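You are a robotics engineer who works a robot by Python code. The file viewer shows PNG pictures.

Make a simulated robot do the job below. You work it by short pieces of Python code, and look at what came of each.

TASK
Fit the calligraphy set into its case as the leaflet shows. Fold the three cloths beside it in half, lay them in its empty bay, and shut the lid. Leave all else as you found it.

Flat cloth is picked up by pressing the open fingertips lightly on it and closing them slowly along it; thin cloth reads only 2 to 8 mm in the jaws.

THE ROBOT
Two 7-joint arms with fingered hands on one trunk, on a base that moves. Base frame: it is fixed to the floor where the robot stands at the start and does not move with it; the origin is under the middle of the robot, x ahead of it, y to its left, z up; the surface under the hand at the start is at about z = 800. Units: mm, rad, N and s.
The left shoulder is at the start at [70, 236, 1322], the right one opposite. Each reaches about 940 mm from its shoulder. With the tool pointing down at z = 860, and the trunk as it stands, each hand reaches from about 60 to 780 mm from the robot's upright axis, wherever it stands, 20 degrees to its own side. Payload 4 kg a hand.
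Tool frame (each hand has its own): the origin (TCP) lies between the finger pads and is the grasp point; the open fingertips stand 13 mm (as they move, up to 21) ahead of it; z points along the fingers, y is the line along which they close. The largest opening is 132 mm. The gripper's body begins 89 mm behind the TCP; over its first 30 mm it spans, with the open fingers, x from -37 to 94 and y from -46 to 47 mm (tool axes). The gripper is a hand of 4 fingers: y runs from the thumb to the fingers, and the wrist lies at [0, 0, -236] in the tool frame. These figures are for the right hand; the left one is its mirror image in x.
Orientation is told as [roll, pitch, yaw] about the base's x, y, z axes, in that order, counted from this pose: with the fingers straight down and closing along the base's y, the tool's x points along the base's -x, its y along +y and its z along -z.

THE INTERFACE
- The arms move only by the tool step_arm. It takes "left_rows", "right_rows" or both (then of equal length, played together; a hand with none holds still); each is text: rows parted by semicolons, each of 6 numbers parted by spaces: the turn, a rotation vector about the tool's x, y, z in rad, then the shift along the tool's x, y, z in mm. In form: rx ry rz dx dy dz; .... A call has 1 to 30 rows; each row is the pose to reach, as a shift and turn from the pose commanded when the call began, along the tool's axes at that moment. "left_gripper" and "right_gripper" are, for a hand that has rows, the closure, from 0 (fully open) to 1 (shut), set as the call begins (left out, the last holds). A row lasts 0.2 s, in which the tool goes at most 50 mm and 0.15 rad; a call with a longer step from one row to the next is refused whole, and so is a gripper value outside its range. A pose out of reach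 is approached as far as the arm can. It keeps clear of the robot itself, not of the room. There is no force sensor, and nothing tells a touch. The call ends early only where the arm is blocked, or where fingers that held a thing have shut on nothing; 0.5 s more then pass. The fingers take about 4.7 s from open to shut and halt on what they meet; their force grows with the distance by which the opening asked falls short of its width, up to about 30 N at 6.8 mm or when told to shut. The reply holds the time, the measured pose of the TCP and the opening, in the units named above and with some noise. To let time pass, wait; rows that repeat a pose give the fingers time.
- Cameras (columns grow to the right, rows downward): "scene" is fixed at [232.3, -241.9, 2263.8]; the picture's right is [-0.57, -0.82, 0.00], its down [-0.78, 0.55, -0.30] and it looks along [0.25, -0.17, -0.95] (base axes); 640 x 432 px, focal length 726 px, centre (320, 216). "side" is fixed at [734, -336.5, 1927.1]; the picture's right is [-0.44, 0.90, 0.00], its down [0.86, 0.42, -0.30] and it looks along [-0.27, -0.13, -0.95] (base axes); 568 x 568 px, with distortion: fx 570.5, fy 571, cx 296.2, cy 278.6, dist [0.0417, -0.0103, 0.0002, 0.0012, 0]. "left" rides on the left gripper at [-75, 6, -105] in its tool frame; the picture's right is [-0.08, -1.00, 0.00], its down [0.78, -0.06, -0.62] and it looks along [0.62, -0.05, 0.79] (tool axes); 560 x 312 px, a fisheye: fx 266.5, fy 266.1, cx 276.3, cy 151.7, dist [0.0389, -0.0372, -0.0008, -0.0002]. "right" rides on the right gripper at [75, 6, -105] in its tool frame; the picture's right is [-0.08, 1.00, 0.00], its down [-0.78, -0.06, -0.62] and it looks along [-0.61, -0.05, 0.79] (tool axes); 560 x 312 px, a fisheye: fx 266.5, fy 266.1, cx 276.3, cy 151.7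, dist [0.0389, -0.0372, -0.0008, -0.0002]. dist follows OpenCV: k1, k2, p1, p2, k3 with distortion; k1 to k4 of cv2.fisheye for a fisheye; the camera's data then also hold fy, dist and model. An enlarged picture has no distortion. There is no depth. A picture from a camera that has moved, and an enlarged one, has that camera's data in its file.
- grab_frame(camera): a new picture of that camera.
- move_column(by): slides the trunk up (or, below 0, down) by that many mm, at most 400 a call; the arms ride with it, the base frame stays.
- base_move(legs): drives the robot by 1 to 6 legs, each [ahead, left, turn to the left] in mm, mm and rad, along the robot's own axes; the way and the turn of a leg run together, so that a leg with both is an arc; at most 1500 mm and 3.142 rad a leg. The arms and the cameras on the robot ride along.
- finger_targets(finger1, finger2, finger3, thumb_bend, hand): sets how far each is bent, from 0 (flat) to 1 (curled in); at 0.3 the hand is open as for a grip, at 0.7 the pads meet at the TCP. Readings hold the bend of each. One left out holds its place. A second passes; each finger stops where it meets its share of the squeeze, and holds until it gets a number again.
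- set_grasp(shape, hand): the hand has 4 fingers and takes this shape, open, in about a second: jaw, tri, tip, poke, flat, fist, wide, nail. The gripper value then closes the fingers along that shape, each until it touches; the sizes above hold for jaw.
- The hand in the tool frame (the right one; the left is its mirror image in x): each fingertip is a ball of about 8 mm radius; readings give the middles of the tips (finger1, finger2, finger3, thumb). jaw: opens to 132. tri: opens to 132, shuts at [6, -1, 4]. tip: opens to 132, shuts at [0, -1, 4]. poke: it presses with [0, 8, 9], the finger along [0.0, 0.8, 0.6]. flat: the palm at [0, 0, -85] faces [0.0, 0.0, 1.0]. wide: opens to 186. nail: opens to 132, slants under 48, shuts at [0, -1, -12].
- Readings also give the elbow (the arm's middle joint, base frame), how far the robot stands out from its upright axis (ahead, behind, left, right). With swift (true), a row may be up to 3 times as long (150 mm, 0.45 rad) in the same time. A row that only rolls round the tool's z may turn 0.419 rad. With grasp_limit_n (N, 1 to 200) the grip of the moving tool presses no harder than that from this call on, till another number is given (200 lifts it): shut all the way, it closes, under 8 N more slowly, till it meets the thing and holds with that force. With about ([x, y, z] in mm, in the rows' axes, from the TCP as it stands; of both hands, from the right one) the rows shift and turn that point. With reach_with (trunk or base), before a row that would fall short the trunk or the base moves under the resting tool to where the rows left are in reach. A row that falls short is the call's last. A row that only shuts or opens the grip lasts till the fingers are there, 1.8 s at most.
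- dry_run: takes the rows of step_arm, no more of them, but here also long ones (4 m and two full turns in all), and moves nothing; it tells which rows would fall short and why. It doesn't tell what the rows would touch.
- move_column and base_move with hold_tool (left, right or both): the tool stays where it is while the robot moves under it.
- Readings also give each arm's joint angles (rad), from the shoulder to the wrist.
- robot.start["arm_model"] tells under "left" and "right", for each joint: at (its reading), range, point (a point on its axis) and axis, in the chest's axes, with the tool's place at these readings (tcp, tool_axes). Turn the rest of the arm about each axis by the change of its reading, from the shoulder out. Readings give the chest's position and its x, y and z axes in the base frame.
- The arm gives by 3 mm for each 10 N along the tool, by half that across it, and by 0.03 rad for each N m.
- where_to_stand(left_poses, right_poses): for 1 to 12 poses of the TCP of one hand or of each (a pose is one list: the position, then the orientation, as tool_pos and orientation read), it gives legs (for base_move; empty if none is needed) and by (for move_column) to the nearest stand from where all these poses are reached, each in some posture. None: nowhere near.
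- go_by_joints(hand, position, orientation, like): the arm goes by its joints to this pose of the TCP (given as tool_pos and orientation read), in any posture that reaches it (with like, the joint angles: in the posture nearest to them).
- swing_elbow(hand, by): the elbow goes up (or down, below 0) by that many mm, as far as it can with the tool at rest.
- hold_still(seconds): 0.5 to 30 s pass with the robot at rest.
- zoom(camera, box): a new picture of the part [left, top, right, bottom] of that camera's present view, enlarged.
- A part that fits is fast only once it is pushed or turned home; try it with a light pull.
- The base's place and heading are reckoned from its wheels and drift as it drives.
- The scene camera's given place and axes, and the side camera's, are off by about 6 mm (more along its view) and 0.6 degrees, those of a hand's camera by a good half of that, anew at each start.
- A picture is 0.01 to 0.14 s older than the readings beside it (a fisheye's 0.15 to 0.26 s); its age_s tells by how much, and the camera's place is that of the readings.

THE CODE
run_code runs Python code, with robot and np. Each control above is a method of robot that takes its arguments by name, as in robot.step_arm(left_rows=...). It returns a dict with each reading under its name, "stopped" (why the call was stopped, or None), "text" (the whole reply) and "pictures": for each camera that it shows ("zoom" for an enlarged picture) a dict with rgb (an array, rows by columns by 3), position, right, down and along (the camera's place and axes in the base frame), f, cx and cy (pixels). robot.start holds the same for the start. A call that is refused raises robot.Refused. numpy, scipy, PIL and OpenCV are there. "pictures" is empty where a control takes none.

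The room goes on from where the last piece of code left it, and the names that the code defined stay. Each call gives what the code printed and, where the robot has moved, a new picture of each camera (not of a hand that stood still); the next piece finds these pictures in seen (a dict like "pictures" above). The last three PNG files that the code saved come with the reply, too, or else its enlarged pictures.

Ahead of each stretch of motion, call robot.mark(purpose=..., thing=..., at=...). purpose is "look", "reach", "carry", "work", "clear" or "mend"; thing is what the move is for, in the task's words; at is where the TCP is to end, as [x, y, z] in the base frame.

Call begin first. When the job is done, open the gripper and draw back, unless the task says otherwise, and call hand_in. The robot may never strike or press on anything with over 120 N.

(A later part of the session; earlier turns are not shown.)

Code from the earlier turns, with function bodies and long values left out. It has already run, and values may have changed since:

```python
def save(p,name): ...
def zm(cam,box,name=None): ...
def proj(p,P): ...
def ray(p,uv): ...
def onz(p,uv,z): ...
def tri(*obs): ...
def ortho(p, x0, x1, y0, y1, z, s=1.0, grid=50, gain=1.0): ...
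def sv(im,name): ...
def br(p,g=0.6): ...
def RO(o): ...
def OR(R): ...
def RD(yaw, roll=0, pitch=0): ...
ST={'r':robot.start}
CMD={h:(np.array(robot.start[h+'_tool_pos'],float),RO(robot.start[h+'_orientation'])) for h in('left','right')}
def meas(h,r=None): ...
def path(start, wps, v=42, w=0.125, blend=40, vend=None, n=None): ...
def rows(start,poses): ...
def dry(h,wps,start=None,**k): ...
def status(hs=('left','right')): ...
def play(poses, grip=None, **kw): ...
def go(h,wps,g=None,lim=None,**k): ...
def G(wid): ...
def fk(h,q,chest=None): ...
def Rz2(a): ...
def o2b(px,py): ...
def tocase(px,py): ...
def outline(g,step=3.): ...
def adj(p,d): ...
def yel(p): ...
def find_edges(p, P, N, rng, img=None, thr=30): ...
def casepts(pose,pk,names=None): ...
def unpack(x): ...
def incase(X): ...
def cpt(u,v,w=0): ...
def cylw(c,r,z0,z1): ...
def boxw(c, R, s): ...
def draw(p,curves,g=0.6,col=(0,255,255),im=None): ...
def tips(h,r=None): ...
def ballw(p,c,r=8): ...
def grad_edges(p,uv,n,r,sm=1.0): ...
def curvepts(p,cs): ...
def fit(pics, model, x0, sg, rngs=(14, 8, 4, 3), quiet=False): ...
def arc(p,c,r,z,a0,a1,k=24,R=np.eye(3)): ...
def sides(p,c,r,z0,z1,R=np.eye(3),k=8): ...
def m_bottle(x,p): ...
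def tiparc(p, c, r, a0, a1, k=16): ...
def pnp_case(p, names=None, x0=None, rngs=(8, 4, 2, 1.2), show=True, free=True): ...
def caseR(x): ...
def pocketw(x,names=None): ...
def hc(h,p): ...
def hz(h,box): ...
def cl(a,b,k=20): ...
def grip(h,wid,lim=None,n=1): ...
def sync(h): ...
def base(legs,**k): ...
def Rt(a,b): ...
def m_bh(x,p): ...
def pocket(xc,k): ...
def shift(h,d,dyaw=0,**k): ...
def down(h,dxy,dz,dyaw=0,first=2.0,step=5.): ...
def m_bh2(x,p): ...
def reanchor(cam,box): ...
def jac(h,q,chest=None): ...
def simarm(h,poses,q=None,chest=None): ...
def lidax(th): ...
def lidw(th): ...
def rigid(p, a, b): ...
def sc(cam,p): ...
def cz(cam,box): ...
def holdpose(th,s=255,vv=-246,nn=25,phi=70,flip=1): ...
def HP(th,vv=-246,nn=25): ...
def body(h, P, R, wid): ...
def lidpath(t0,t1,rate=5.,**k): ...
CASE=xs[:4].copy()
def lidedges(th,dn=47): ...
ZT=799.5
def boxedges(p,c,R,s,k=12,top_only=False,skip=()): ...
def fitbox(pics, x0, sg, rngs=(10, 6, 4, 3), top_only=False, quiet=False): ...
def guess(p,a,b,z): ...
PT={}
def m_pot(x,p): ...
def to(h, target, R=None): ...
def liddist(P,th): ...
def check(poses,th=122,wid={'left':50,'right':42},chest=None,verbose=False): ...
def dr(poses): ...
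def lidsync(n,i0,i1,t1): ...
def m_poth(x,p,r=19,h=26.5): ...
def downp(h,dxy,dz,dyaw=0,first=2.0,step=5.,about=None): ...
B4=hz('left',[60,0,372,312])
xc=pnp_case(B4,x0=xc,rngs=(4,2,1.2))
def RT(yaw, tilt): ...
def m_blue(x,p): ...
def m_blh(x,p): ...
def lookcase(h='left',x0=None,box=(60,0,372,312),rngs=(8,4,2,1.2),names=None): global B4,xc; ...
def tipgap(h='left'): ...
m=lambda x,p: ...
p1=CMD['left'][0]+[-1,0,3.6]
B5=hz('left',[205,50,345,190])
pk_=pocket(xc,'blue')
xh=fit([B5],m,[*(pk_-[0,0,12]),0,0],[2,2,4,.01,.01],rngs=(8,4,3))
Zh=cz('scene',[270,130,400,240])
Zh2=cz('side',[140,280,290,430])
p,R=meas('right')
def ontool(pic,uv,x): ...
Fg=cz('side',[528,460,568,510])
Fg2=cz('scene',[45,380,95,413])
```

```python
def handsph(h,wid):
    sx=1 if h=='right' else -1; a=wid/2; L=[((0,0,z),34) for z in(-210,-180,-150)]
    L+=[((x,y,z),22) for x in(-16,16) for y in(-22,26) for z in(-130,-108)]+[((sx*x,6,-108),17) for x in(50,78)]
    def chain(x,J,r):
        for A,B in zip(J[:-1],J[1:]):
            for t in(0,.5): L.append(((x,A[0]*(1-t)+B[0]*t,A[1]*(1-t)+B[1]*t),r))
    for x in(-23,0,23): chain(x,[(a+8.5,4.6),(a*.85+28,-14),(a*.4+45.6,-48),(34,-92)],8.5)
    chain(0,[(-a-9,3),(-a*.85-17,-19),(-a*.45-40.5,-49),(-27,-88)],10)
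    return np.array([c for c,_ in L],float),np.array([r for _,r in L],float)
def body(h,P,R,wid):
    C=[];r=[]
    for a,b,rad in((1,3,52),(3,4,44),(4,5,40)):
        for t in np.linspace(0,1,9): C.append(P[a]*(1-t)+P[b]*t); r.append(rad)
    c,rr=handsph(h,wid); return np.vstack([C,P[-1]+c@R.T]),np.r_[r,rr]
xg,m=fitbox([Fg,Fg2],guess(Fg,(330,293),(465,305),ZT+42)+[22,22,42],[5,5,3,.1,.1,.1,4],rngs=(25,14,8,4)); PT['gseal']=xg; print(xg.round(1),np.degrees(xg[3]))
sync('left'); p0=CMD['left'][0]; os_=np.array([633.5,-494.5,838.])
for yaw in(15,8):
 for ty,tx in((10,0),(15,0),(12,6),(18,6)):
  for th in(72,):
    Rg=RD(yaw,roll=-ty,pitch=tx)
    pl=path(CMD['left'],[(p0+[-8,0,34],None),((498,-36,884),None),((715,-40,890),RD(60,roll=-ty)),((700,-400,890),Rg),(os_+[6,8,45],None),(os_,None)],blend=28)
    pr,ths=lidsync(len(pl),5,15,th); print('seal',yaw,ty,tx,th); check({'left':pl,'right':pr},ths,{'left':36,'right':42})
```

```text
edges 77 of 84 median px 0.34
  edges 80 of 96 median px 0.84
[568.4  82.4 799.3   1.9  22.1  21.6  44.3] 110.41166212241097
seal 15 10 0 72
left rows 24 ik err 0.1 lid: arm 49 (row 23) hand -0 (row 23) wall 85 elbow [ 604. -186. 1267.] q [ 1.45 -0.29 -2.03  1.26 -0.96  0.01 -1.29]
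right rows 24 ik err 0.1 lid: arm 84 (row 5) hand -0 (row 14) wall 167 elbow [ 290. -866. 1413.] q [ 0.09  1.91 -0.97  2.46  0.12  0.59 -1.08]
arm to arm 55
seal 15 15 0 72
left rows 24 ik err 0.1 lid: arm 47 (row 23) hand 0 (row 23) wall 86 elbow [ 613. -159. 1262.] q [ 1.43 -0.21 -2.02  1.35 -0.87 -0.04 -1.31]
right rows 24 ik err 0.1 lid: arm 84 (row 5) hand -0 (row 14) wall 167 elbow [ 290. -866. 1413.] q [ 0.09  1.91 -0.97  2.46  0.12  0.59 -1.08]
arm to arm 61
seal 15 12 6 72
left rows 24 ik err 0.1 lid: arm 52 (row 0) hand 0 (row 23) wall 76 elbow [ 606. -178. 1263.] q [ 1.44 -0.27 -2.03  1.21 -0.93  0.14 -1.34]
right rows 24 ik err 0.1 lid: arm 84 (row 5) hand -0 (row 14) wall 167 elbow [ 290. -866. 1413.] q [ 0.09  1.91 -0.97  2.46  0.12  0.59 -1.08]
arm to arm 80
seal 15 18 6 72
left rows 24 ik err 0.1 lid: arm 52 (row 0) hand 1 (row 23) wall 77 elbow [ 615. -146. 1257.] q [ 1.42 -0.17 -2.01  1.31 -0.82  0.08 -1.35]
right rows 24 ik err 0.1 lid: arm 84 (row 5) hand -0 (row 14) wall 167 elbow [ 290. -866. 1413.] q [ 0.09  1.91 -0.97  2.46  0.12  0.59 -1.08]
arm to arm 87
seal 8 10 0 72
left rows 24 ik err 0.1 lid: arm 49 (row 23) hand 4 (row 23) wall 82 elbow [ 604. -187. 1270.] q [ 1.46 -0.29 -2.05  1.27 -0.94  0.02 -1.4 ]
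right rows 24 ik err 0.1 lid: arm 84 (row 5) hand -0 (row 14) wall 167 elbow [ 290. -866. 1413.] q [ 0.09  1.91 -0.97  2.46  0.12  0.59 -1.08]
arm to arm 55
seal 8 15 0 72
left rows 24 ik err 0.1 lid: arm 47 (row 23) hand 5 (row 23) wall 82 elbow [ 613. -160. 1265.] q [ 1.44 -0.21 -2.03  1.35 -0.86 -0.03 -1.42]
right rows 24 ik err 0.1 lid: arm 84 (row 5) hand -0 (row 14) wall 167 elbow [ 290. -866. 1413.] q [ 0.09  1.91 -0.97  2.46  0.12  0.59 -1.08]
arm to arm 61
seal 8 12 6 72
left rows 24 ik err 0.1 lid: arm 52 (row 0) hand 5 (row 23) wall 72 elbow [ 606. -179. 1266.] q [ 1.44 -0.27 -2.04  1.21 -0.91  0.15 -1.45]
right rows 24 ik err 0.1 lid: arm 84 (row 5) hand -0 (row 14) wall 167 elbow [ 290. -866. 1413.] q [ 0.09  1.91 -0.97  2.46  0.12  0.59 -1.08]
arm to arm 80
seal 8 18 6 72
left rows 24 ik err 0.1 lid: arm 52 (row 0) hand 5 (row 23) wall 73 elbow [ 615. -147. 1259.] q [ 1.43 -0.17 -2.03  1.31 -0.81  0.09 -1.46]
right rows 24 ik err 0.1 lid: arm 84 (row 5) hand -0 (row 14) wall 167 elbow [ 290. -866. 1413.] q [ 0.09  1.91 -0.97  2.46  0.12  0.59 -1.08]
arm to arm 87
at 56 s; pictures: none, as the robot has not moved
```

```python
Rg=RD(4,roll=-12,pitch=4)
pl=path(CMD['left'],[(p0+[-8,0,34],None),((498,-36,884),None),((715,-40,890),RD(55,roll=-12)),((705,-390,892),Rg),(os_+[12,6,45],None)],blend=28)
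pr,ths=lidsync(len(pl),6,17,73)
check({'left':pl+path(pl[-1],[(os_+[2,0,0],None)]),'right':pr},ths,{'left':36,'right':42},verbose=True); dr({'left':pl+path(pl[-1],[(os_+[2,0,0],None)]),'right':pr})
```

```text
left rows 26 ik err 0.2 lid: arm 52 (row 0) hand 9 (row 25) wall 70 elbow [ 607. -178. 1267.] q [ 1.45 -0.27 -2.04  1.24 -0.91  0.1  -1.51]
 arm [ 52  65  84 112 119 101  87  86  90 103  97  88  91 104 115 123 128 130
 130 117  99  86  80  74  62  58] 
 hand [17 17 38 71 83 74 67 68 74 85 74 56 51 57 63 68 73 76 77 64 46 33 27 21
 11  9] 
 j5 [-1.   -1.01 -1.   -0.99 -1.   -0.99 -0.98 -0.98 -0.97 -0.96 -0.95 -0.94
 -0.94 -0.94 -0.94 -0.94 -0.94 -0.93 -0.93 -0.94 -0.95 -0.96 -0.96 -0.95
 -0.92 -0.91]
right rows 26 ik err 0.3 lid: arm 84 (row 6) hand -1 (row 15) wall 167 elbow [ 290. -867. 1410.] q [ 0.1   1.9  -0.96  2.45  0.1   0.6  -1.05]
 arm [84 84 84 84 84 84 84 84 84 84 84 84 84 84 84 84 84 84 84 84 84 84 84 84
 84 84] 
 hand [ 0  0  0  0  0  0  0  0  0  0  0  0  0  0  0 -1  0  0  0  0  0  0  0  0
  0  0] 
 j5 [-0.83 -0.83 -0.83 -0.83 -0.83 -0.83 -0.81 -0.75 -0.65 -0.52 -0.36 -0.21
 -0.1  -0.01  0.05  0.08  0.1   0.1   0.1   0.1   0.1   0.1   0.1   0.1
  0.1   0.1 ]
arm to arm 70
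every row is in reach
at 56 s; pictures: scene, side
```

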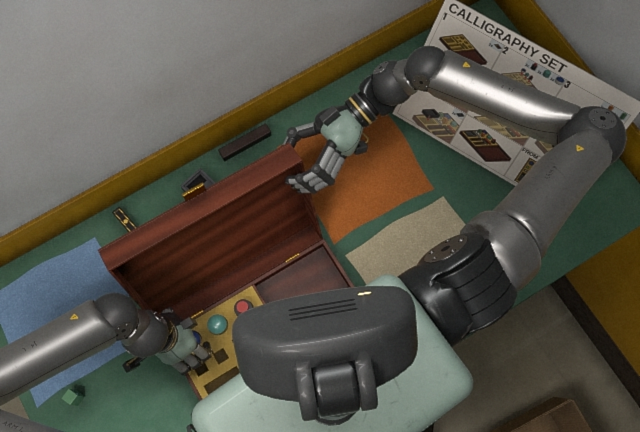

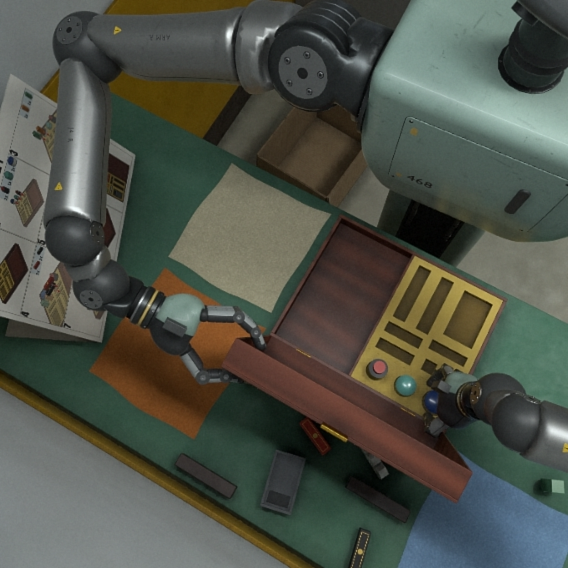

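```python
robot.mark(purpose='reach',thing='orange seal',at=[635,-494,838])
play({'left':pl,'right':pr}); TH=73; status()
B1=hz('left',[196,20,376,200]); xo,m=fitbox([B1],[633.5,-494.5,798,PT['oseal'][3],22,22,44],[5,5,3,.1,.01,.01,2],rngs=(20,10,5,3)); print(xo.round(2),np.degrees(xo[3]),incase(xo[:3]))
sv(draw(B1,m(xo,B1)+lidw(TH)),'a.png')
Fl=cz('side',[200,200,495,500]); x=fit([Fl],lambda x,p:lidedges(x[0],46.6),[TH],[3],rngs=(8,4,3)); print('lid',x); sv(draw(Fl,lidw(TH)),'b.png')
```

```text
left [ 644.6 -489.6  882.6] [-11.6   5.    3.9] w 50.2 err [-0.9 -1.1 -0.4] [ 0.1  0.2 -0. ] elbow [614.9, -164.0, 1298.2] q [1.518, -0.216, -1.976, 1.319, -0.965, 0.115, -1.489]
right [ 503.4 -468.2 1076.6] [-40.1 -64.5 123.5] w 41.9 err [-1.   0.5  1. ] [ 0.  -0.1 -0.1] elbow [287.9, -869.0, 1411.0] q [0.124, 1.883, -0.99, 2.464, 0.082, 0.576, -1.073]
t 61.1 chest [216.1, -297.8, 1327.3] base [214.1, -296.1, -0.007] stopped None
  edges 84 of 84 median px 0.52
[ 6.3149e+02 -4.9327e+02  7.9245e+02  2.5000e-01  2.2000e+01  2.2000e+01
  4.8710e+01] 14.536982000770136 [ 233.43366915 -261.79743308  -39.55378598]
  edges 70 of 75 median px 0.17
lid [72.93654668]
at 61 s; pictures: scene, right, left, side, a.png, b.png
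```

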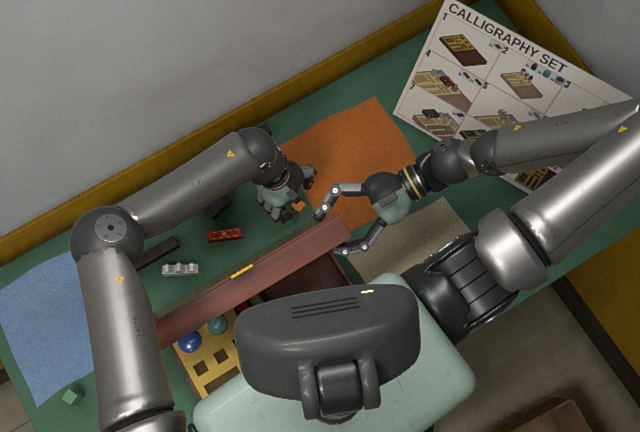

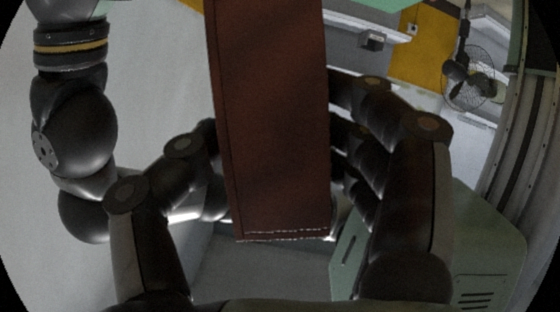

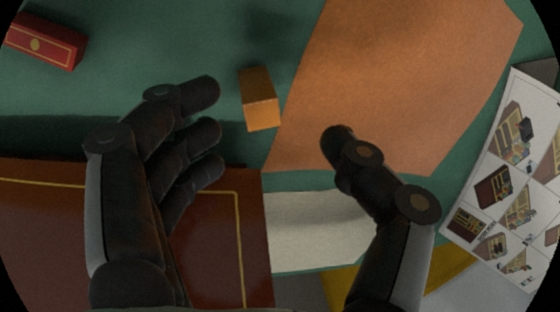

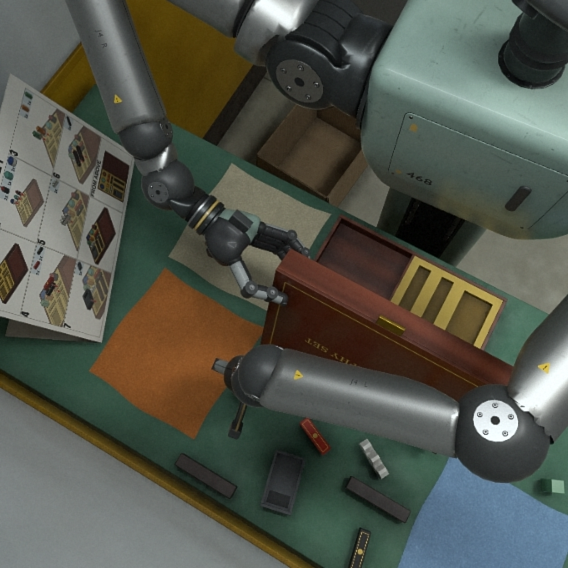

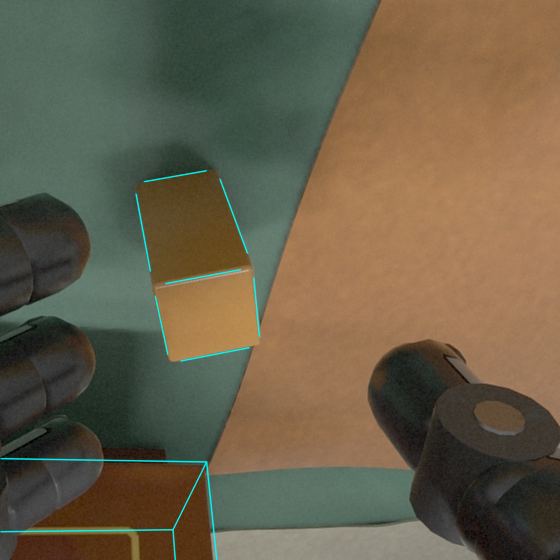

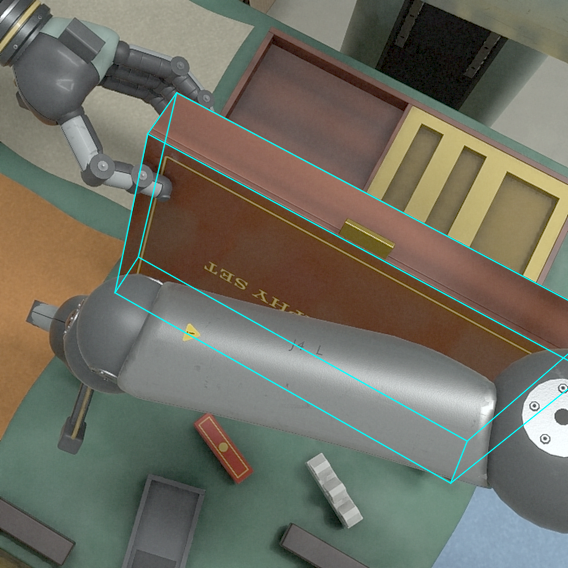

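```python
EDG=[((a,sa),(b,sb)) for a,b in((0,1),(0,2),(1,2)) for sa in(-1,1) for sb in(-1,1)]
def visedges(p,c,R,s,inner=False,margin=0.03):
    o=R.T@(np.array(p['position'])-c)-[0,0,s[2]/2]; o_=np.linalg.norm(o); E=[]
    for (a,sa),(b,sb) in EDG:
        va=(o[a]*sa-s[a]/2)/o_; vb=(o[b]*sb-s[b]/2)/o_
        if (va>0)!=(vb>0): E.append(((a,sa),(b,sb),'s'))
        elif inner and va>margin and vb>margin: E.append(((a,sa),(b,sb),'i'))
    return E
def rbox(p,c,R,s,rb,E,k=14,span=.8):
    o=R.T@(np.array(p['position'])-c)-[0,0,s[2]/2]; out=[]
    for (a,sa),(b,sb),kind in E:
        t=3-a-b; q=np.zeros(3); q[a]=sa*(s[a]/2-rb); q[b]=sb*(s[b]/2-rb); out_=np.zeros(3); out_[a]=sa; out_[b]=sb
        if kind=='s':
            e=np.zeros(3); e[t]=1; n=np.cross(e,o-q); n/=np.linalg.norm(n); n*=np.sign(n@out_)
        else: n=out_/np.sqrt(2)
        P=np.tile(q+rb*n,(k if s[t]<40 else 2*k,1)); P[:,t]=np.linspace(-span,span,len(P))*s[t]/2
        out.append((P+[0,0,s[2]/2])@R.T+c)
    return out
def RB(x): return Rt(x[4],x[5])@Rz2(x[3])
def occluded(p,P,hs=('left',),grow=1.5):
    o=np.array(p['position']); bad=np.zeros(len(P),bool)
    for h in hs:
        tp,R=meas(h); ft=np.array(ST['r'][h+'_fingertips']); S=[]
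        for i in range(4):
            a=abs(ft[i,1])-(8.5 if i<3 else 9)
            J=np.array([(a+8.5,ft[i,2]),(a*.85+28,-14),(a*.4+45.6,-48),(34,-92)] if i<3 else [(-a-9,ft[i,2]),(-a*.85-17,-19),(-a*.45-40.5,-49),(-27,-88)])
            for A,B in zip(J[:-1],J[1:]):
                for t in np.linspace(0,1,7): S.append((ft[i,0],*(A*(1-t)+B*t),(8 if i<3 else 9.5)+grow))
        S=np.array(S); C=S[:,:3]@R.T+tp; d=P-o; L=np.linalg.norm(d,axis=1); d=d/L[:,None]
        t=(C-o)@d.T; dist=np.sqrt(np.maximum(((C-o)**2).sum(1)[:,None]-t**2,0))
        bad|=((dist<S[:,3:4])&(t<L[None]+6)).any(0)
    return bad
def fitr(p,x0,sg,rngs=(14,8,4,3),inner=False,hs=('left',),extra=None,keep=None,quiet=False):
    # x: cx,cy,z0,yaw,tilt x,tilt y,L,W,H,edge radius
    x0=np.array(x0,float); E=visedges(p,x0[:3],RB(x0),x0[6:9],inner)
    if keep: E=[e for e in E if keep(e)]
    raw=lambda x:rbox(p,x[:3],RB(x),x[6:9],x[9],E)+(extra(x) if extra else [])
    M=[~occluded(p,c,hs) for c in raw(x0)]
    m=lambda x,p_:[c[k] for c,k in zip(raw(x),M) if k.sum()>=3]
    x=fit([p],m,x0,sg,rngs,quiet)
    if not quiet: print('  pos',x[:3].round(2),'yaw,tilt',np.degrees(x[3:6]).round(2),'size',x[6:].round(2))
    return x,m(x,p)
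B1=hz('left',[215,50,305,140])
xo,cs=fitr(B1,[633.5,-493.3,798,np.radians(14.5),0,0,22,22,46,1],[5,5,.5,.1,.003,.003,.01,.01,3,1],rngs=(20,10,5,3),inner=True); sv(draw(B1,cs),'a.png'); print(incase(xo[:3]))
```

```text
edges 126 of 126 median px 0.15
  pos [ 635.06 -492.28  797.65] yaw,tilt [15.05  0.   -0.2 ] size [22.   22.   49.67  3.17]
[ 236.92459385 -260.5823933   -34.34715647]
at 61 s; pictures: a.png
```

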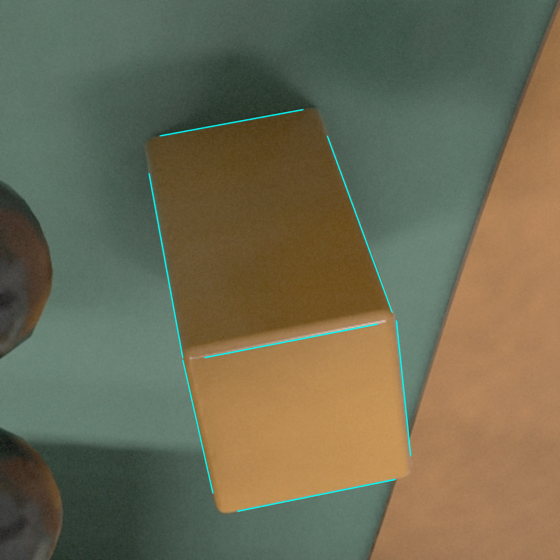

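```python
def fit_sq(p,x0,sg,**k):
    x0=np.array(x0,float); E=visedges(p,x0[:3],RB(x0),x0[6:9],False)
    m=lambda x,p_:rbox(p,x[:3],RB(x),[x[6],x[6],x[8]],x[9],E)
    x=fit([p],m,x0,sg,(5,3,3)); print('  pos',x[:3].round(2),np.degrees(x[3:6]).round(2),x[[6,8,9]].round(2)); return x,m(x,p)
x1,cs=fit_sq(B1,np.r_[xo[:2],798,xo[3],0,0,22,22,48,1.2],[5,5,.01,.1,.002,.002,1,1,3,.01])
x2,cs2=fit_sq(B1,np.r_[xo[:2],798,xo[3],0,0,22,22,48,1.2],[5,5,9,.1,.002,.002,.001,1,3,.01])
sv(draw(B1,cs),'a.png')
B2=hz('left',[0,0,100,100]); xr,cs=fitr(B2,[679,-335,798,PT['red'][3],0,0,72,20,20,1],[5,5,5,.1,.003,.003,.01,.01,.5,.3],rngs=(20,10,5,3)); sv(draw(B2,cs),'b.png')
```

```text
edges 112 of 112 median px 0.14
  pos [ 634.58 -492.27  798.  ] [15.03  0.03  0.03] [21.73 47.84  1.2 ]
  edges 112 of 112 median px 0.16
  pos [ 633.44 -492.68  795.8 ] [15.03  0.03  0.04] [22.   48.42  1.2 ]
  edges 112 of 112 median px 0.14
  pos [ 677.73 -334.44  795.64] yaw,tilt [ 6.307e+01 -1.000e-02  1.000e-02] size [72.   20.   20.74  1.01]
at 61 s; pictures: a.png, b.png
```

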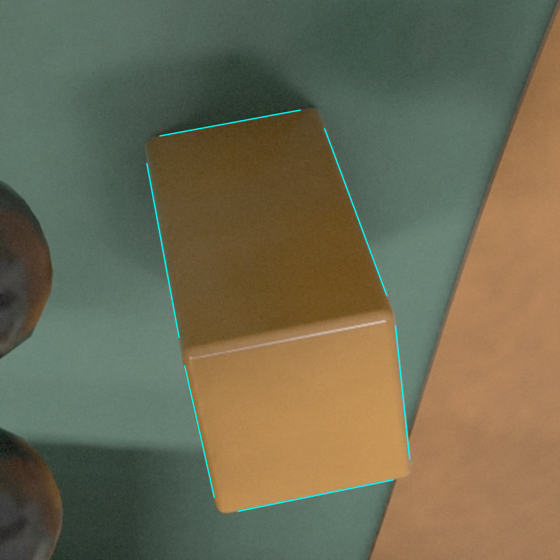

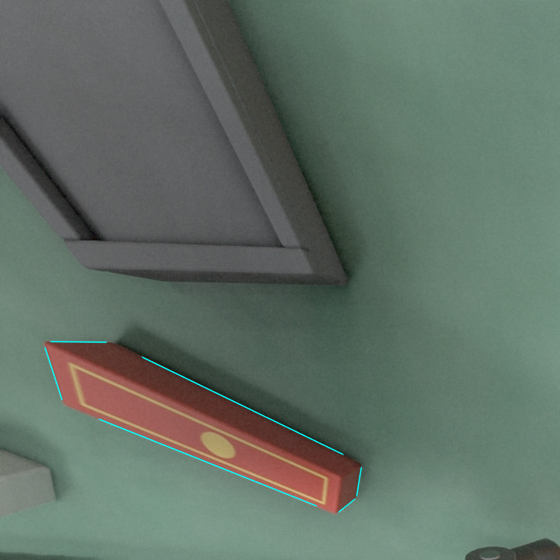

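```python
Rg=CMD['left'][1]; t=to('left',np.array([635,-492.5,834.5])-Rg@[0,0,4])
go('left',[(t[0]+[3,0,24],None),t],g=G(38),v=22,blend=8); grip('left',12,8); status(['left'])
B5=hz('left',[215,60,345,190]); p,R=meas('left')
xo,cs=fitr(B5,[634,-491,796.7,np.radians(14),0,0,22,22,48.2,1.2],[3,3,1,.15,.08,.08,.01,.01,.01,.01],rngs=(24,12,6,3)); sv(draw(B5,cs),'a.png')
def inhand(x,h='left'):
    p,R=meas(h); return R.T@(x[:3]-p),R.T@RB(x)
IH=inhand(xo); print(IH[0].round(2))
```

```text
left width 21.6 tips [[-23.7, 14.8, 4.0], [-0.2, 20.9, 4.8], [22.3, 14.9, 3.4], [-0.5, -17.7, 2.1]] t 63.8
left [ 634.6 -491.3  839.1] [-11.6   5.    3.9] w 21.6 err [-1.6 -0.7  0.3] [ 0.1  0.2 -0. ] elbow [609.0, -172.0, 1269.0] q [1.436, -0.244, -2.033, 1.262, -0.913, 0.077, -1.515]
t 63.8 chest [215.9, -297.9, 1327.3] base [214.1, -296.1, -0.007] stopped None
  edges 73 of 73 median px 0.11
  pos [ 633.3  -493.08  797.06] yaw,tilt [14.4  -5.04 -0.84] size [22.  22.  48.2  1.2]
[-2.24  6.77 41.49]
at 64 s; pictures: scene, left, side, a.png
```

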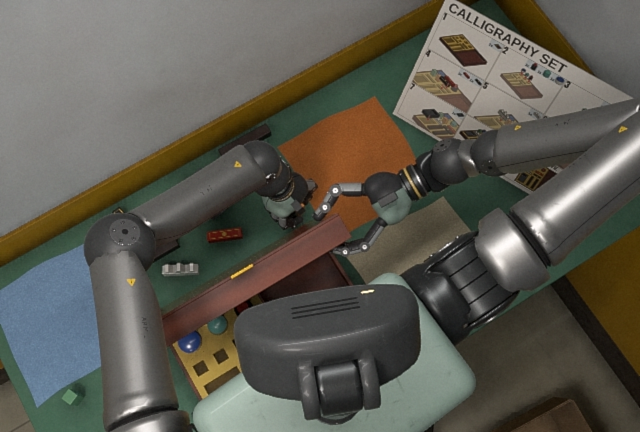

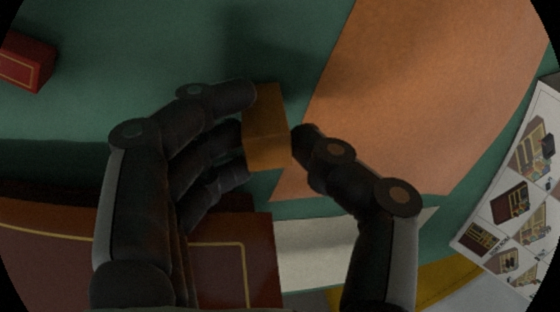

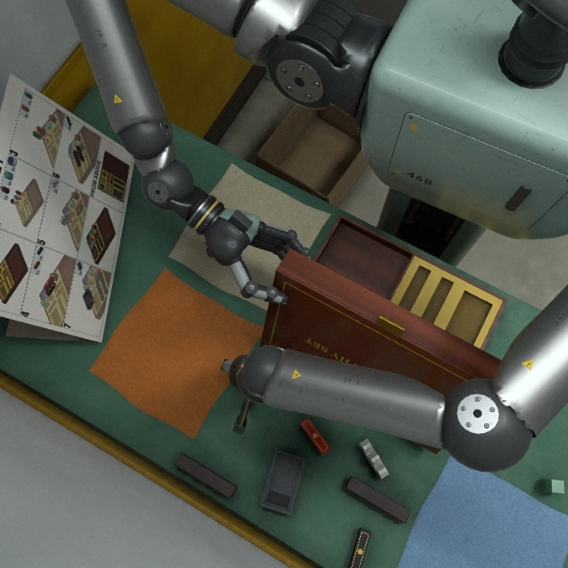

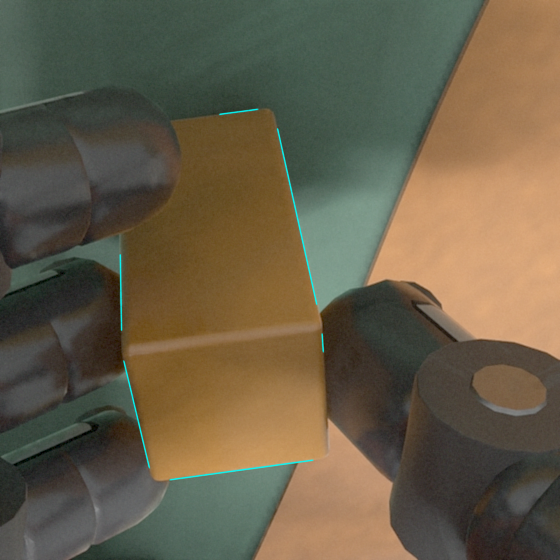

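```python
def placepose(name,ih,k,h=6.,x=None):
    x=np.r_[CASE,0,0] if x is None else x
    Ro=Rz2(x[3]+k*np.pi/2); R=Ro@ih[1].T; return pocket(x,name)+[0,0,h]-R@ih[0],R
CASE=np.array([416.3,-217.6,832,np.radians(-3.68)])
sync('left'); p0=CMD['left'][0]; tp=placepose('oseal',IH,1); print(tp[0].round(1),np.degrees(OR(tp[1])).round(1))
pl=path(CMD['left'],[(p0+[10,4,45],None),((705,-390,900),None),((715,-40,900),RD(55,roll=-8)),((500,-30,900),RD(72)),((472,-150,898),tp[1]),(tp[0]+[0,0,14],None),tp],blend=28)
pr,ths=lidsync(len(pl),8,17,90)
check({'left':pl+path(pl[-1],[(tp[0]-[0,0,17],None)]),'right':pr},ths,{'left':22,'right':42},verbose=True); dr({'left':pl+path(pl[-1],[(tp[0]-[0,0,17],None)]),'right':pr})
```

```text
[ 471.  -193.8  880. ] [-6.5  5.5 76.3]
left rows 26 ik err 9.3 lid: arm 33 (row 25) hand 14 (row 0) wall 70 elbow [ 567.  100. 1203.] q [ 1.19  0.56 -1.89  2.41 -1.35 -0.72 -0.01]
 arm [ 66  85 105 124 133 131 128 125 121 114 109 112 121 102  77  69  64  70
  72  55  45  50  55  45  39  33] 
 hand [14 34 53 73 81 79 75 72 68 64 62 74 92 83 67 55 53 58 60 37 32 54 67 69
 69 68] 
 j5 [-0.94 -0.96 -0.96 -0.95 -0.95 -0.96 -0.97 -0.97 -0.98 -0.99 -1.   -1.01
 -1.02 -1.04 -1.06 -1.09 -1.12 -1.16 -1.16 -1.41 -1.41 -1.41 -1.41 -1.39
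 -1.37 -1.35]
right rows 26 ik err 0.3 lid: arm 84 (row 10) hand 1 (row 9) wall 229 elbow [ 306. -879. 1321.] q [ 0.21  1.59 -0.67  2.22 -0.36  0.69 -0.7 ]
 arm [84 84 84 84 84 84 84 84 84 84 84 84 84 84 84 84 84 84 84 84 84 84 84 84
 84 84] 
 hand [1 1 1 1 1 1 1 1 1 1 1 1 1 1 1 1 1 1 1 1 1 1 1 1 1 1] 
 j5 [ 0.07  0.07  0.07  0.07  0.07  0.07  0.07  0.07  0.06  0.03 -0.01 -0.07
 -0.14 -0.21 -0.28 -0.34 -0.36 -0.36 -0.36 -0.36 -0.36 -0.36 -0.36 -0.36
 -0.36 -0.36]
arm to arm 75
left hand would fall short: row 21, 22 (row 21: joint 4, 5 at its end (1 is at the shoulder); short by 30.0 mm and 0.035 rad; another posture of the arm reaches the last pose; with reach_with the robot looks for a place from which the rows are in reach)
at 64 s; pictures: scene, side
```

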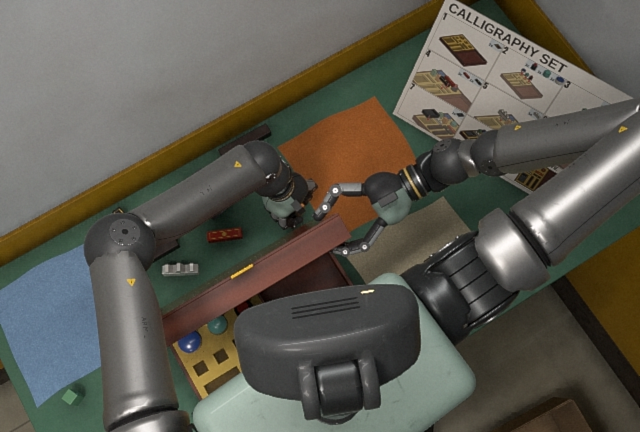

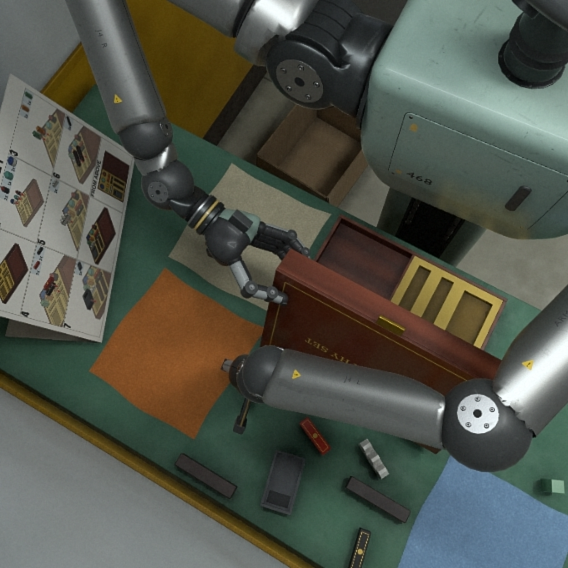

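```python
robot.mark(purpose='carry',thing='orange seal',at=[471,-194,863])
offR=CMD['right'][0]-meas('right')[0]; before=meas('right')[0]
r=robot.move_column(by=70,hold_tool='right'); ST['r']=r; sync('left'); CMD['right']=(meas('right')[0]+offR,CMD['right'][1]); status(); print('right moved',meas('right')[0]-before)
B5=hz('left',[215,60,345,190]); p,R=meas('left')
def fromhand(ih,h='left'):
    p,R=meas(h); Ro=R@ih[1]; z=Ro[:,2]; rv=np.cross([0,0,1.],z); rv*=np.arcsin(np.linalg.norm(rv))/max(np.linalg.norm(rv),1e-9); Y=Rt(rv[0],rv[1]).T@Ro
    return np.r_[p+R@ih[0],np.arctan2(Y[1,0],Y[0,0]),rv[:2]]
xo,cs=fitr(B5,np.r_[fromhand(IH),22,22,48.2,1.2],[3,3,1,.1,.08,.08,.01,.01,.01,.01],rngs=(16,8,4,3)); sv(draw(B5,cs),'a.png'); IH=inhand(xo); print(IH[0].round(2))
tp=placepose('oseal',IH,1)
pl=path(CMD['left'],[((705,-390,905),None),((715,-40,900),RD(55,roll=-8)),((500,-30,900),RD(72)),((472,-150,898),tp[1]),(tp[0]+[0,0,14],None),tp],blend=28)
pr,ths=lidsync(len(pl),6,15,90)
check({'left':pl+path(pl[-1],[(tp[0]-[0,0,17],None)]),'right':pr},ths,{'left':22,'right':42},verbose=True); dr({'left':pl+path(pl[-1],[(tp[0]-[0,0,17],None)]),'right':pr})
```

```text
left [ 635.6 -491.8  908.2] [-11.7   5.    3.9] w 16.4 err [0. 0. 0.] [-0.   0.2 -0. ] elbow [608.9, -171.9, 1339.1] q [1.436, -0.244, -2.035, 1.258, -0.913, 0.079, -1.517]
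right [ 503.  -468.7 1075.8] [-40.2 -64.6 123.6] w 42.1 err [-1.1  0.3  0.9] [ 0.1 -0.1 -0.2] elbow [297.1, -879.1, 1409.9] q [0.058, 1.681, -1.009, 2.32, -0.014, 0.548, -1.225]
t 65.5 chest [216.5, -298.3, 1396.9] base [214.1, -296.1, -0.007] stopped None
right moved [-0.3 -0.3 -0.7]
  edges 65 of 66 median px 0.08
  pos [ 634.29 -494.53  865.27] yaw,tilt [13.55 -6.14 -0.94] size [22.  22.  48.2  1.2]
[-2.25  6.11 42.54]
left rows 25 ik err 0.2 lid: arm 28 (row 24) hand 35 (row 0) wall 70 elbow [ 574.   88. 1275.] q [ 1.23  0.52 -2.16  2.23 -0.96 -0.76 -0.26]
 arm [ 87 106 125 134 132 129 125 118 108 100 104 114  98  76  69  64  70  72
  61  56  51  47  39  33  28] 
 hand [35 54 74 83 81 77 72 68 62 59 71 90 83 66 56 53 58 60 41 40 57 66 68 67
 67] 
 j5 [-0.9  -0.88 -0.87 -0.86 -0.86 -0.86 -0.87 -0.87 -0.87 -0.87 -0.87 -0.88
 -0.89 -0.91 -0.93 -0.95 -0.97 -0.98 -0.96 -0.96 -1.   -1.03 -1.01 -0.98
 -0.96]
right rows 25 ik err 0.2 lid: arm 84 (row 13) hand 1 (row 14) wall 229 elbow [ 317. -874. 1338.] q [ 0.25  1.45 -0.81  2.1  -0.45  0.66 -0.88]
 arm [84 84 84 84 84 84 84 84 84 84 84 84 84 84 84 84 84 84 84 84 84 84 84 84
 84] 
 hand [1 1 1 1 1 1 1 1 1 1 1 1 1 1 1 1 1 1 1 1 1 1 1 1 1] 
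 j5 [-0.03 -0.03 -0.03 -0.03 -0.03 -0.03 -0.04 -0.07 -0.12 -0.18 -0.25 -0.32
 -0.39 -0.43 -0.45 -0.45 -0.45 -0.45 -0.45 -0.45 -0.45 -0.45 -0.45 -0.45
 -0.45]
arm to arm 84
every row is in reach
at 66 s; pictures: scene, left, side, a.png
```

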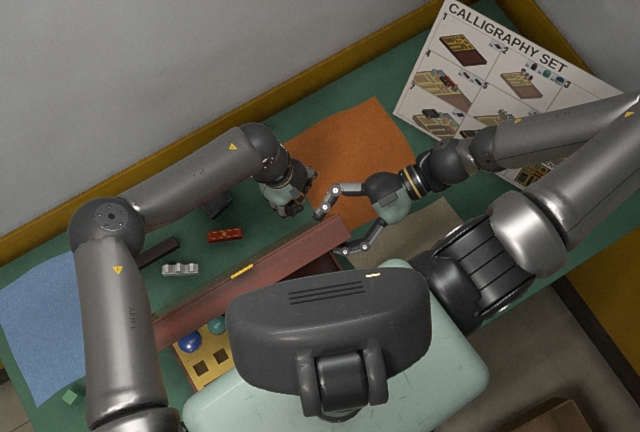

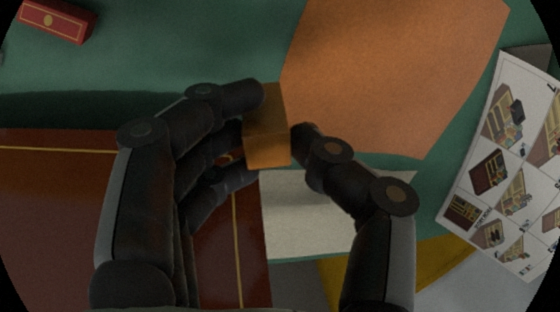

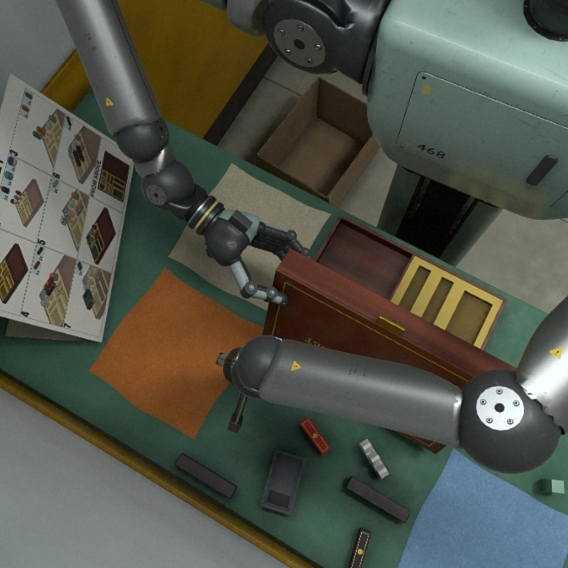

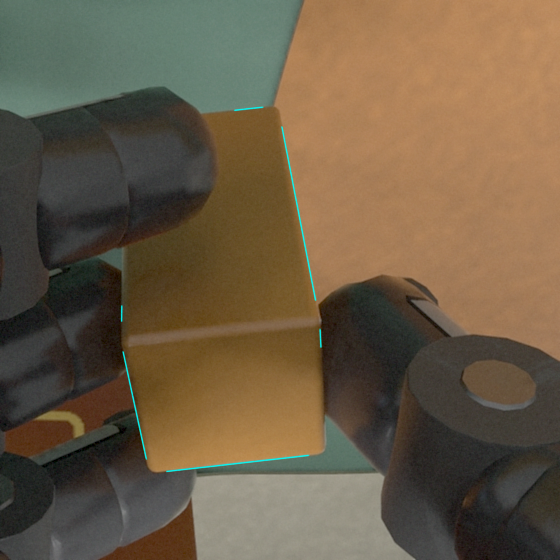

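```python
play({'left':pl,'right':pr}); TH=90; status(['left'])
def aim(name,size,k,box=(205,50,345,190),sg=(2,2,1,.06,.05,.05),extra=None,inner=False,keep=None,casebox=(60,0,372,312),names=None,h='left'):
    global IH,xo,B5
    lookcase(h,box=casebox,names=names); B5=hz(h,list(box))
    xo,cs=fitr(B5,np.r_[fromhand(IH,h),size],list(sg)+[.01,.01,.01,.01],rngs=(14,8,4,3),extra=extra,inner=inner,keep=keep,hs=(h,)); IH=inhand(xo,h)
    d=pocket(xc,name)-xo[:3]; dy=(xc[3]+k*np.pi/2-xo[3]+np.pi)%(2*np.pi)-np.pi
    print('in tool',IH[0].round(2),'to pocket',d.round(2),'yaw',np.degrees(dy).round(2),'tilt',np.degrees(xo[4:6]-xc[4:6]).round(2),'tip gap %.1f'%tipgap(h))
    sv(draw(B5,pocketw(xc,[name]),0.5,(255,0,255),im=draw(B5,cs,0.5)),'a.png'); return d,dy
d,dy=aim('oseal',(22,22,48.2,1.2),1); sv(draw(B4,pocketw(xc)),'b.png')
```

```text
left [ 470.7 -192.3  881.3] [-5.2  5.4 76.9] w 15.9 err [-0.2  1.3  0.4] [ 0.1  0.2 -0.4] elbow [572.0, 94.9, 1276.9] q [1.222, 0.541, -2.096, 2.276, -1.052, -0.756, -0.201]
t 70.7 chest [216.1, -296.3, 1397.6] base [214.1, -296.1, -0.007] stopped None
  case edges 176 median px 0.1 pose [ 416.4 -218.1  832.5] [-3.59  0.09  0.47]
  edges 67 of 67 median px 0.28
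  pos [ 468.43 -193.94  838.11] yaw,tilt [85.89  0.38 -0.34] size [22.  22.  48.2  1.2]
in tool [-1.95  5.76 42.85] to pocket [ 0.17 -1.46 -5.96] yaw 0.51 tilt [ 0.3  -0.81] tip gap 33.1
at 71 s; pictures: scene, right, left, side, a.png, b.png
```

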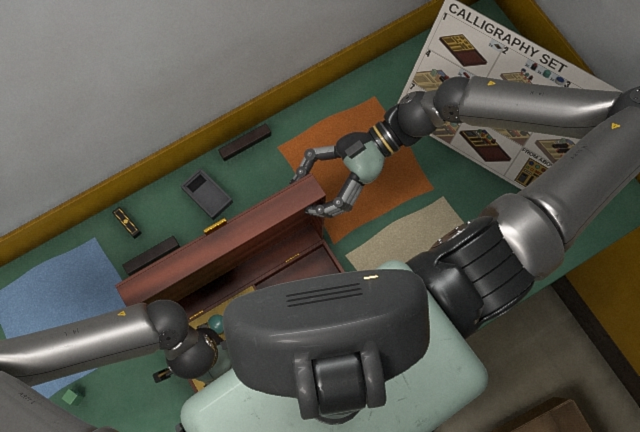

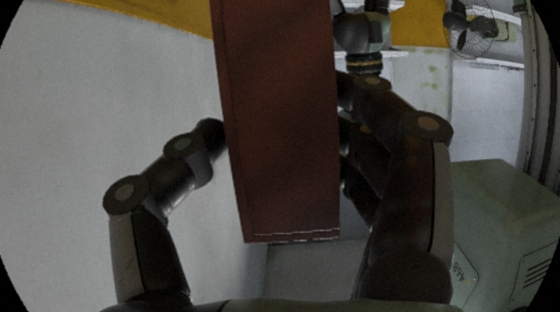

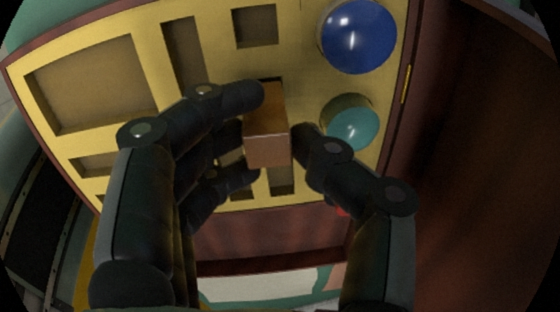

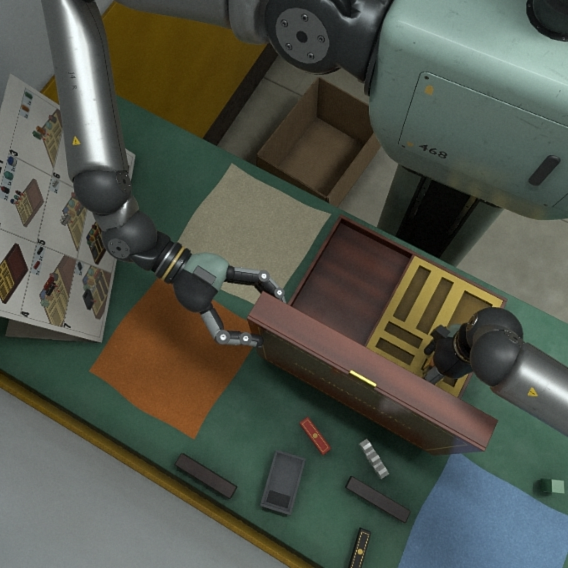

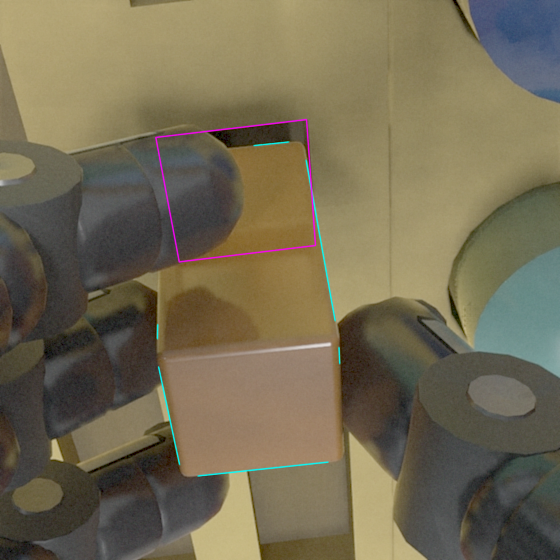

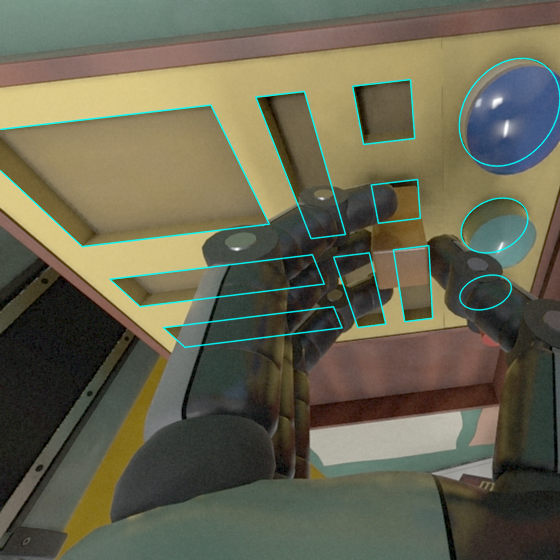

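```python
play({'left':downp('left',(0.15,-1.5),17.2,dyaw=dy,first=2)}); status(['left'])
d,dy=aim('oseal',(22,22,48.2,1.2),1,sg=(2,2,2,.03,.02,.02),keep=lambda e:e[1]!=(2,-1))
```

```text
left [ 471.6 -194.6  864.9] [-5.2  5.3 77.4] w 15.9 err [0.5 0.5 1.2] [ 0.2  0.2 -0.4] elbow [567.9, 94.0, 1265.8] q [1.187, 0.538, -2.105, 2.225, -1.007, -0.77, -0.253]
t 72.0 chest [216.2, -296.4, 1397.6] base [214.1, -296.1, -0.007] stopped None
  case edges 177 median px 0.13 pose [ 416.8 -217.5  830.6] [-3.64  0.11  0.43]
  edges 60 of 60 median px 0.29
  pos [ 469.21 -196.42  821.34] yaw,tilt [86.34  0.61 -0.63] size [22.  22.  48.2  1.2]
in tool [-1.76  5.89 43.23] to pocket [-0.15  1.51  8.91] yaw 0.01 tilt [ 0.5  -1.06] tip gap 18.6
at 72 s; pictures: scene, left, side, a.png
```

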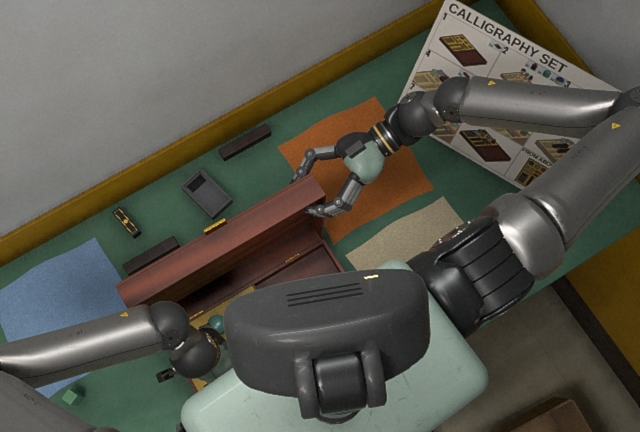

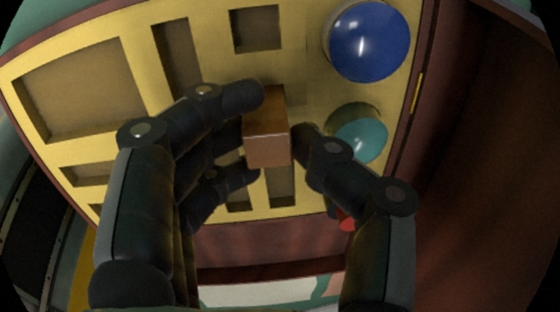

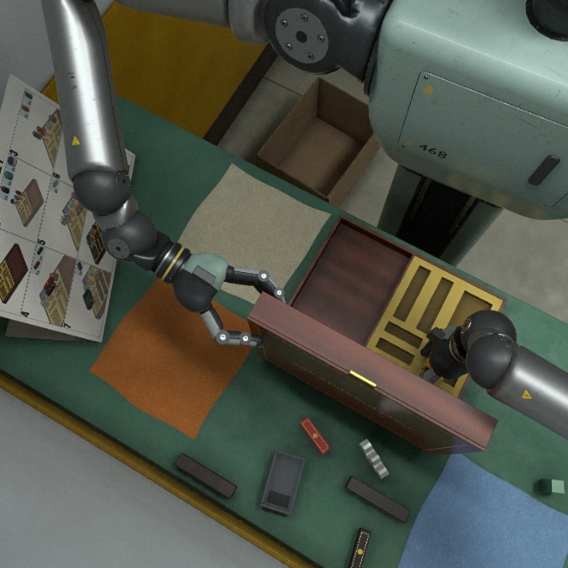

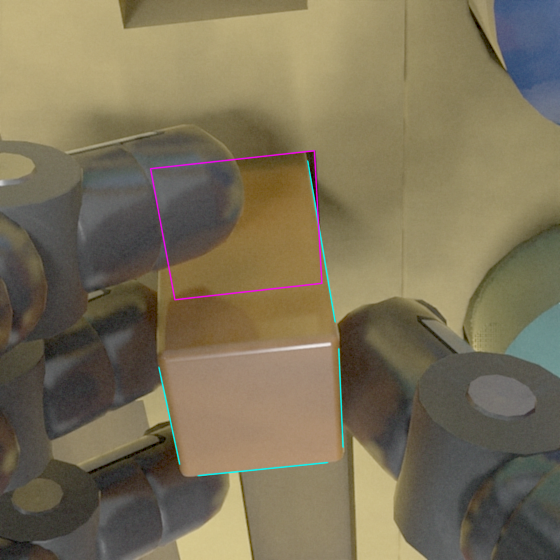

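```python
robot.mark(purpose='clear',thing='orange seal',at=[471,-194,900])
grip('left',36); sync('left'); p0=CMD['left'][0]
pl=path(CMD['left'],[(p0+[0,0,38],None),((490,-30,902),RD(90)),((569,82,888),RD(110.4))],blend=25)
check({'left':pl},TH,{'left':40,'right':42}); dr({'left':pl})
robot.mark(purpose='reach',thing='green seal',at=[569,82,841])
play({'left':pl},{'left':G(40)}); status(['left'])
B1=hz('left',[225,45,325,145])
xo,cs=fitr(B1,[569,82,799,np.radians(110.4),0,0,22,22,48.2,1.2],[5,5,3,.1,.005,.005,.01,.01,1,.01],rngs=(30,16,8,4,3)); sv(draw(B1,cs),'a.png')
```

```text
left width 35.6 tips [[-23.2, 25.4, 5.5], [-0.6, 26.9, 6.3], [22.6, 25.2, 4.4], [0.5, -26.8, 2.9]] t 73.5
left rows 11 ik err 0.1 lid: arm 39 (row 0) hand 34 (row 3) wall 275 elbow [ 418.  261. 1362.] q [ 1.42  1.24 -2.11  2.01 -0.96 -0.31 -0.53]
arm to arm 251
every row is in reach
left [570.6  81.3 887.8] [  0.3   0.  110.1] w 39.5 err [ 1.6 -0.7 -0.2] [-0.1  0.3 -0.3] elbow [416.9, 260.1, 1360.1] q [1.407, 1.248, -2.082, 2.007, -0.97, -0.311, -0.539]
t 76.9 chest [215.8, -295.1, 1397.3] base [214.1, -296.1, -0.007] stopped None
  edges 111 of 112 median px 0.17
  pos [570.82  80.75 798.3 ] yaw,tilt [110.4   -0.28   0.21] size [22.  22.  48.2  1.2]
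at 77 s; pictures: scene, left, side, a.png
```

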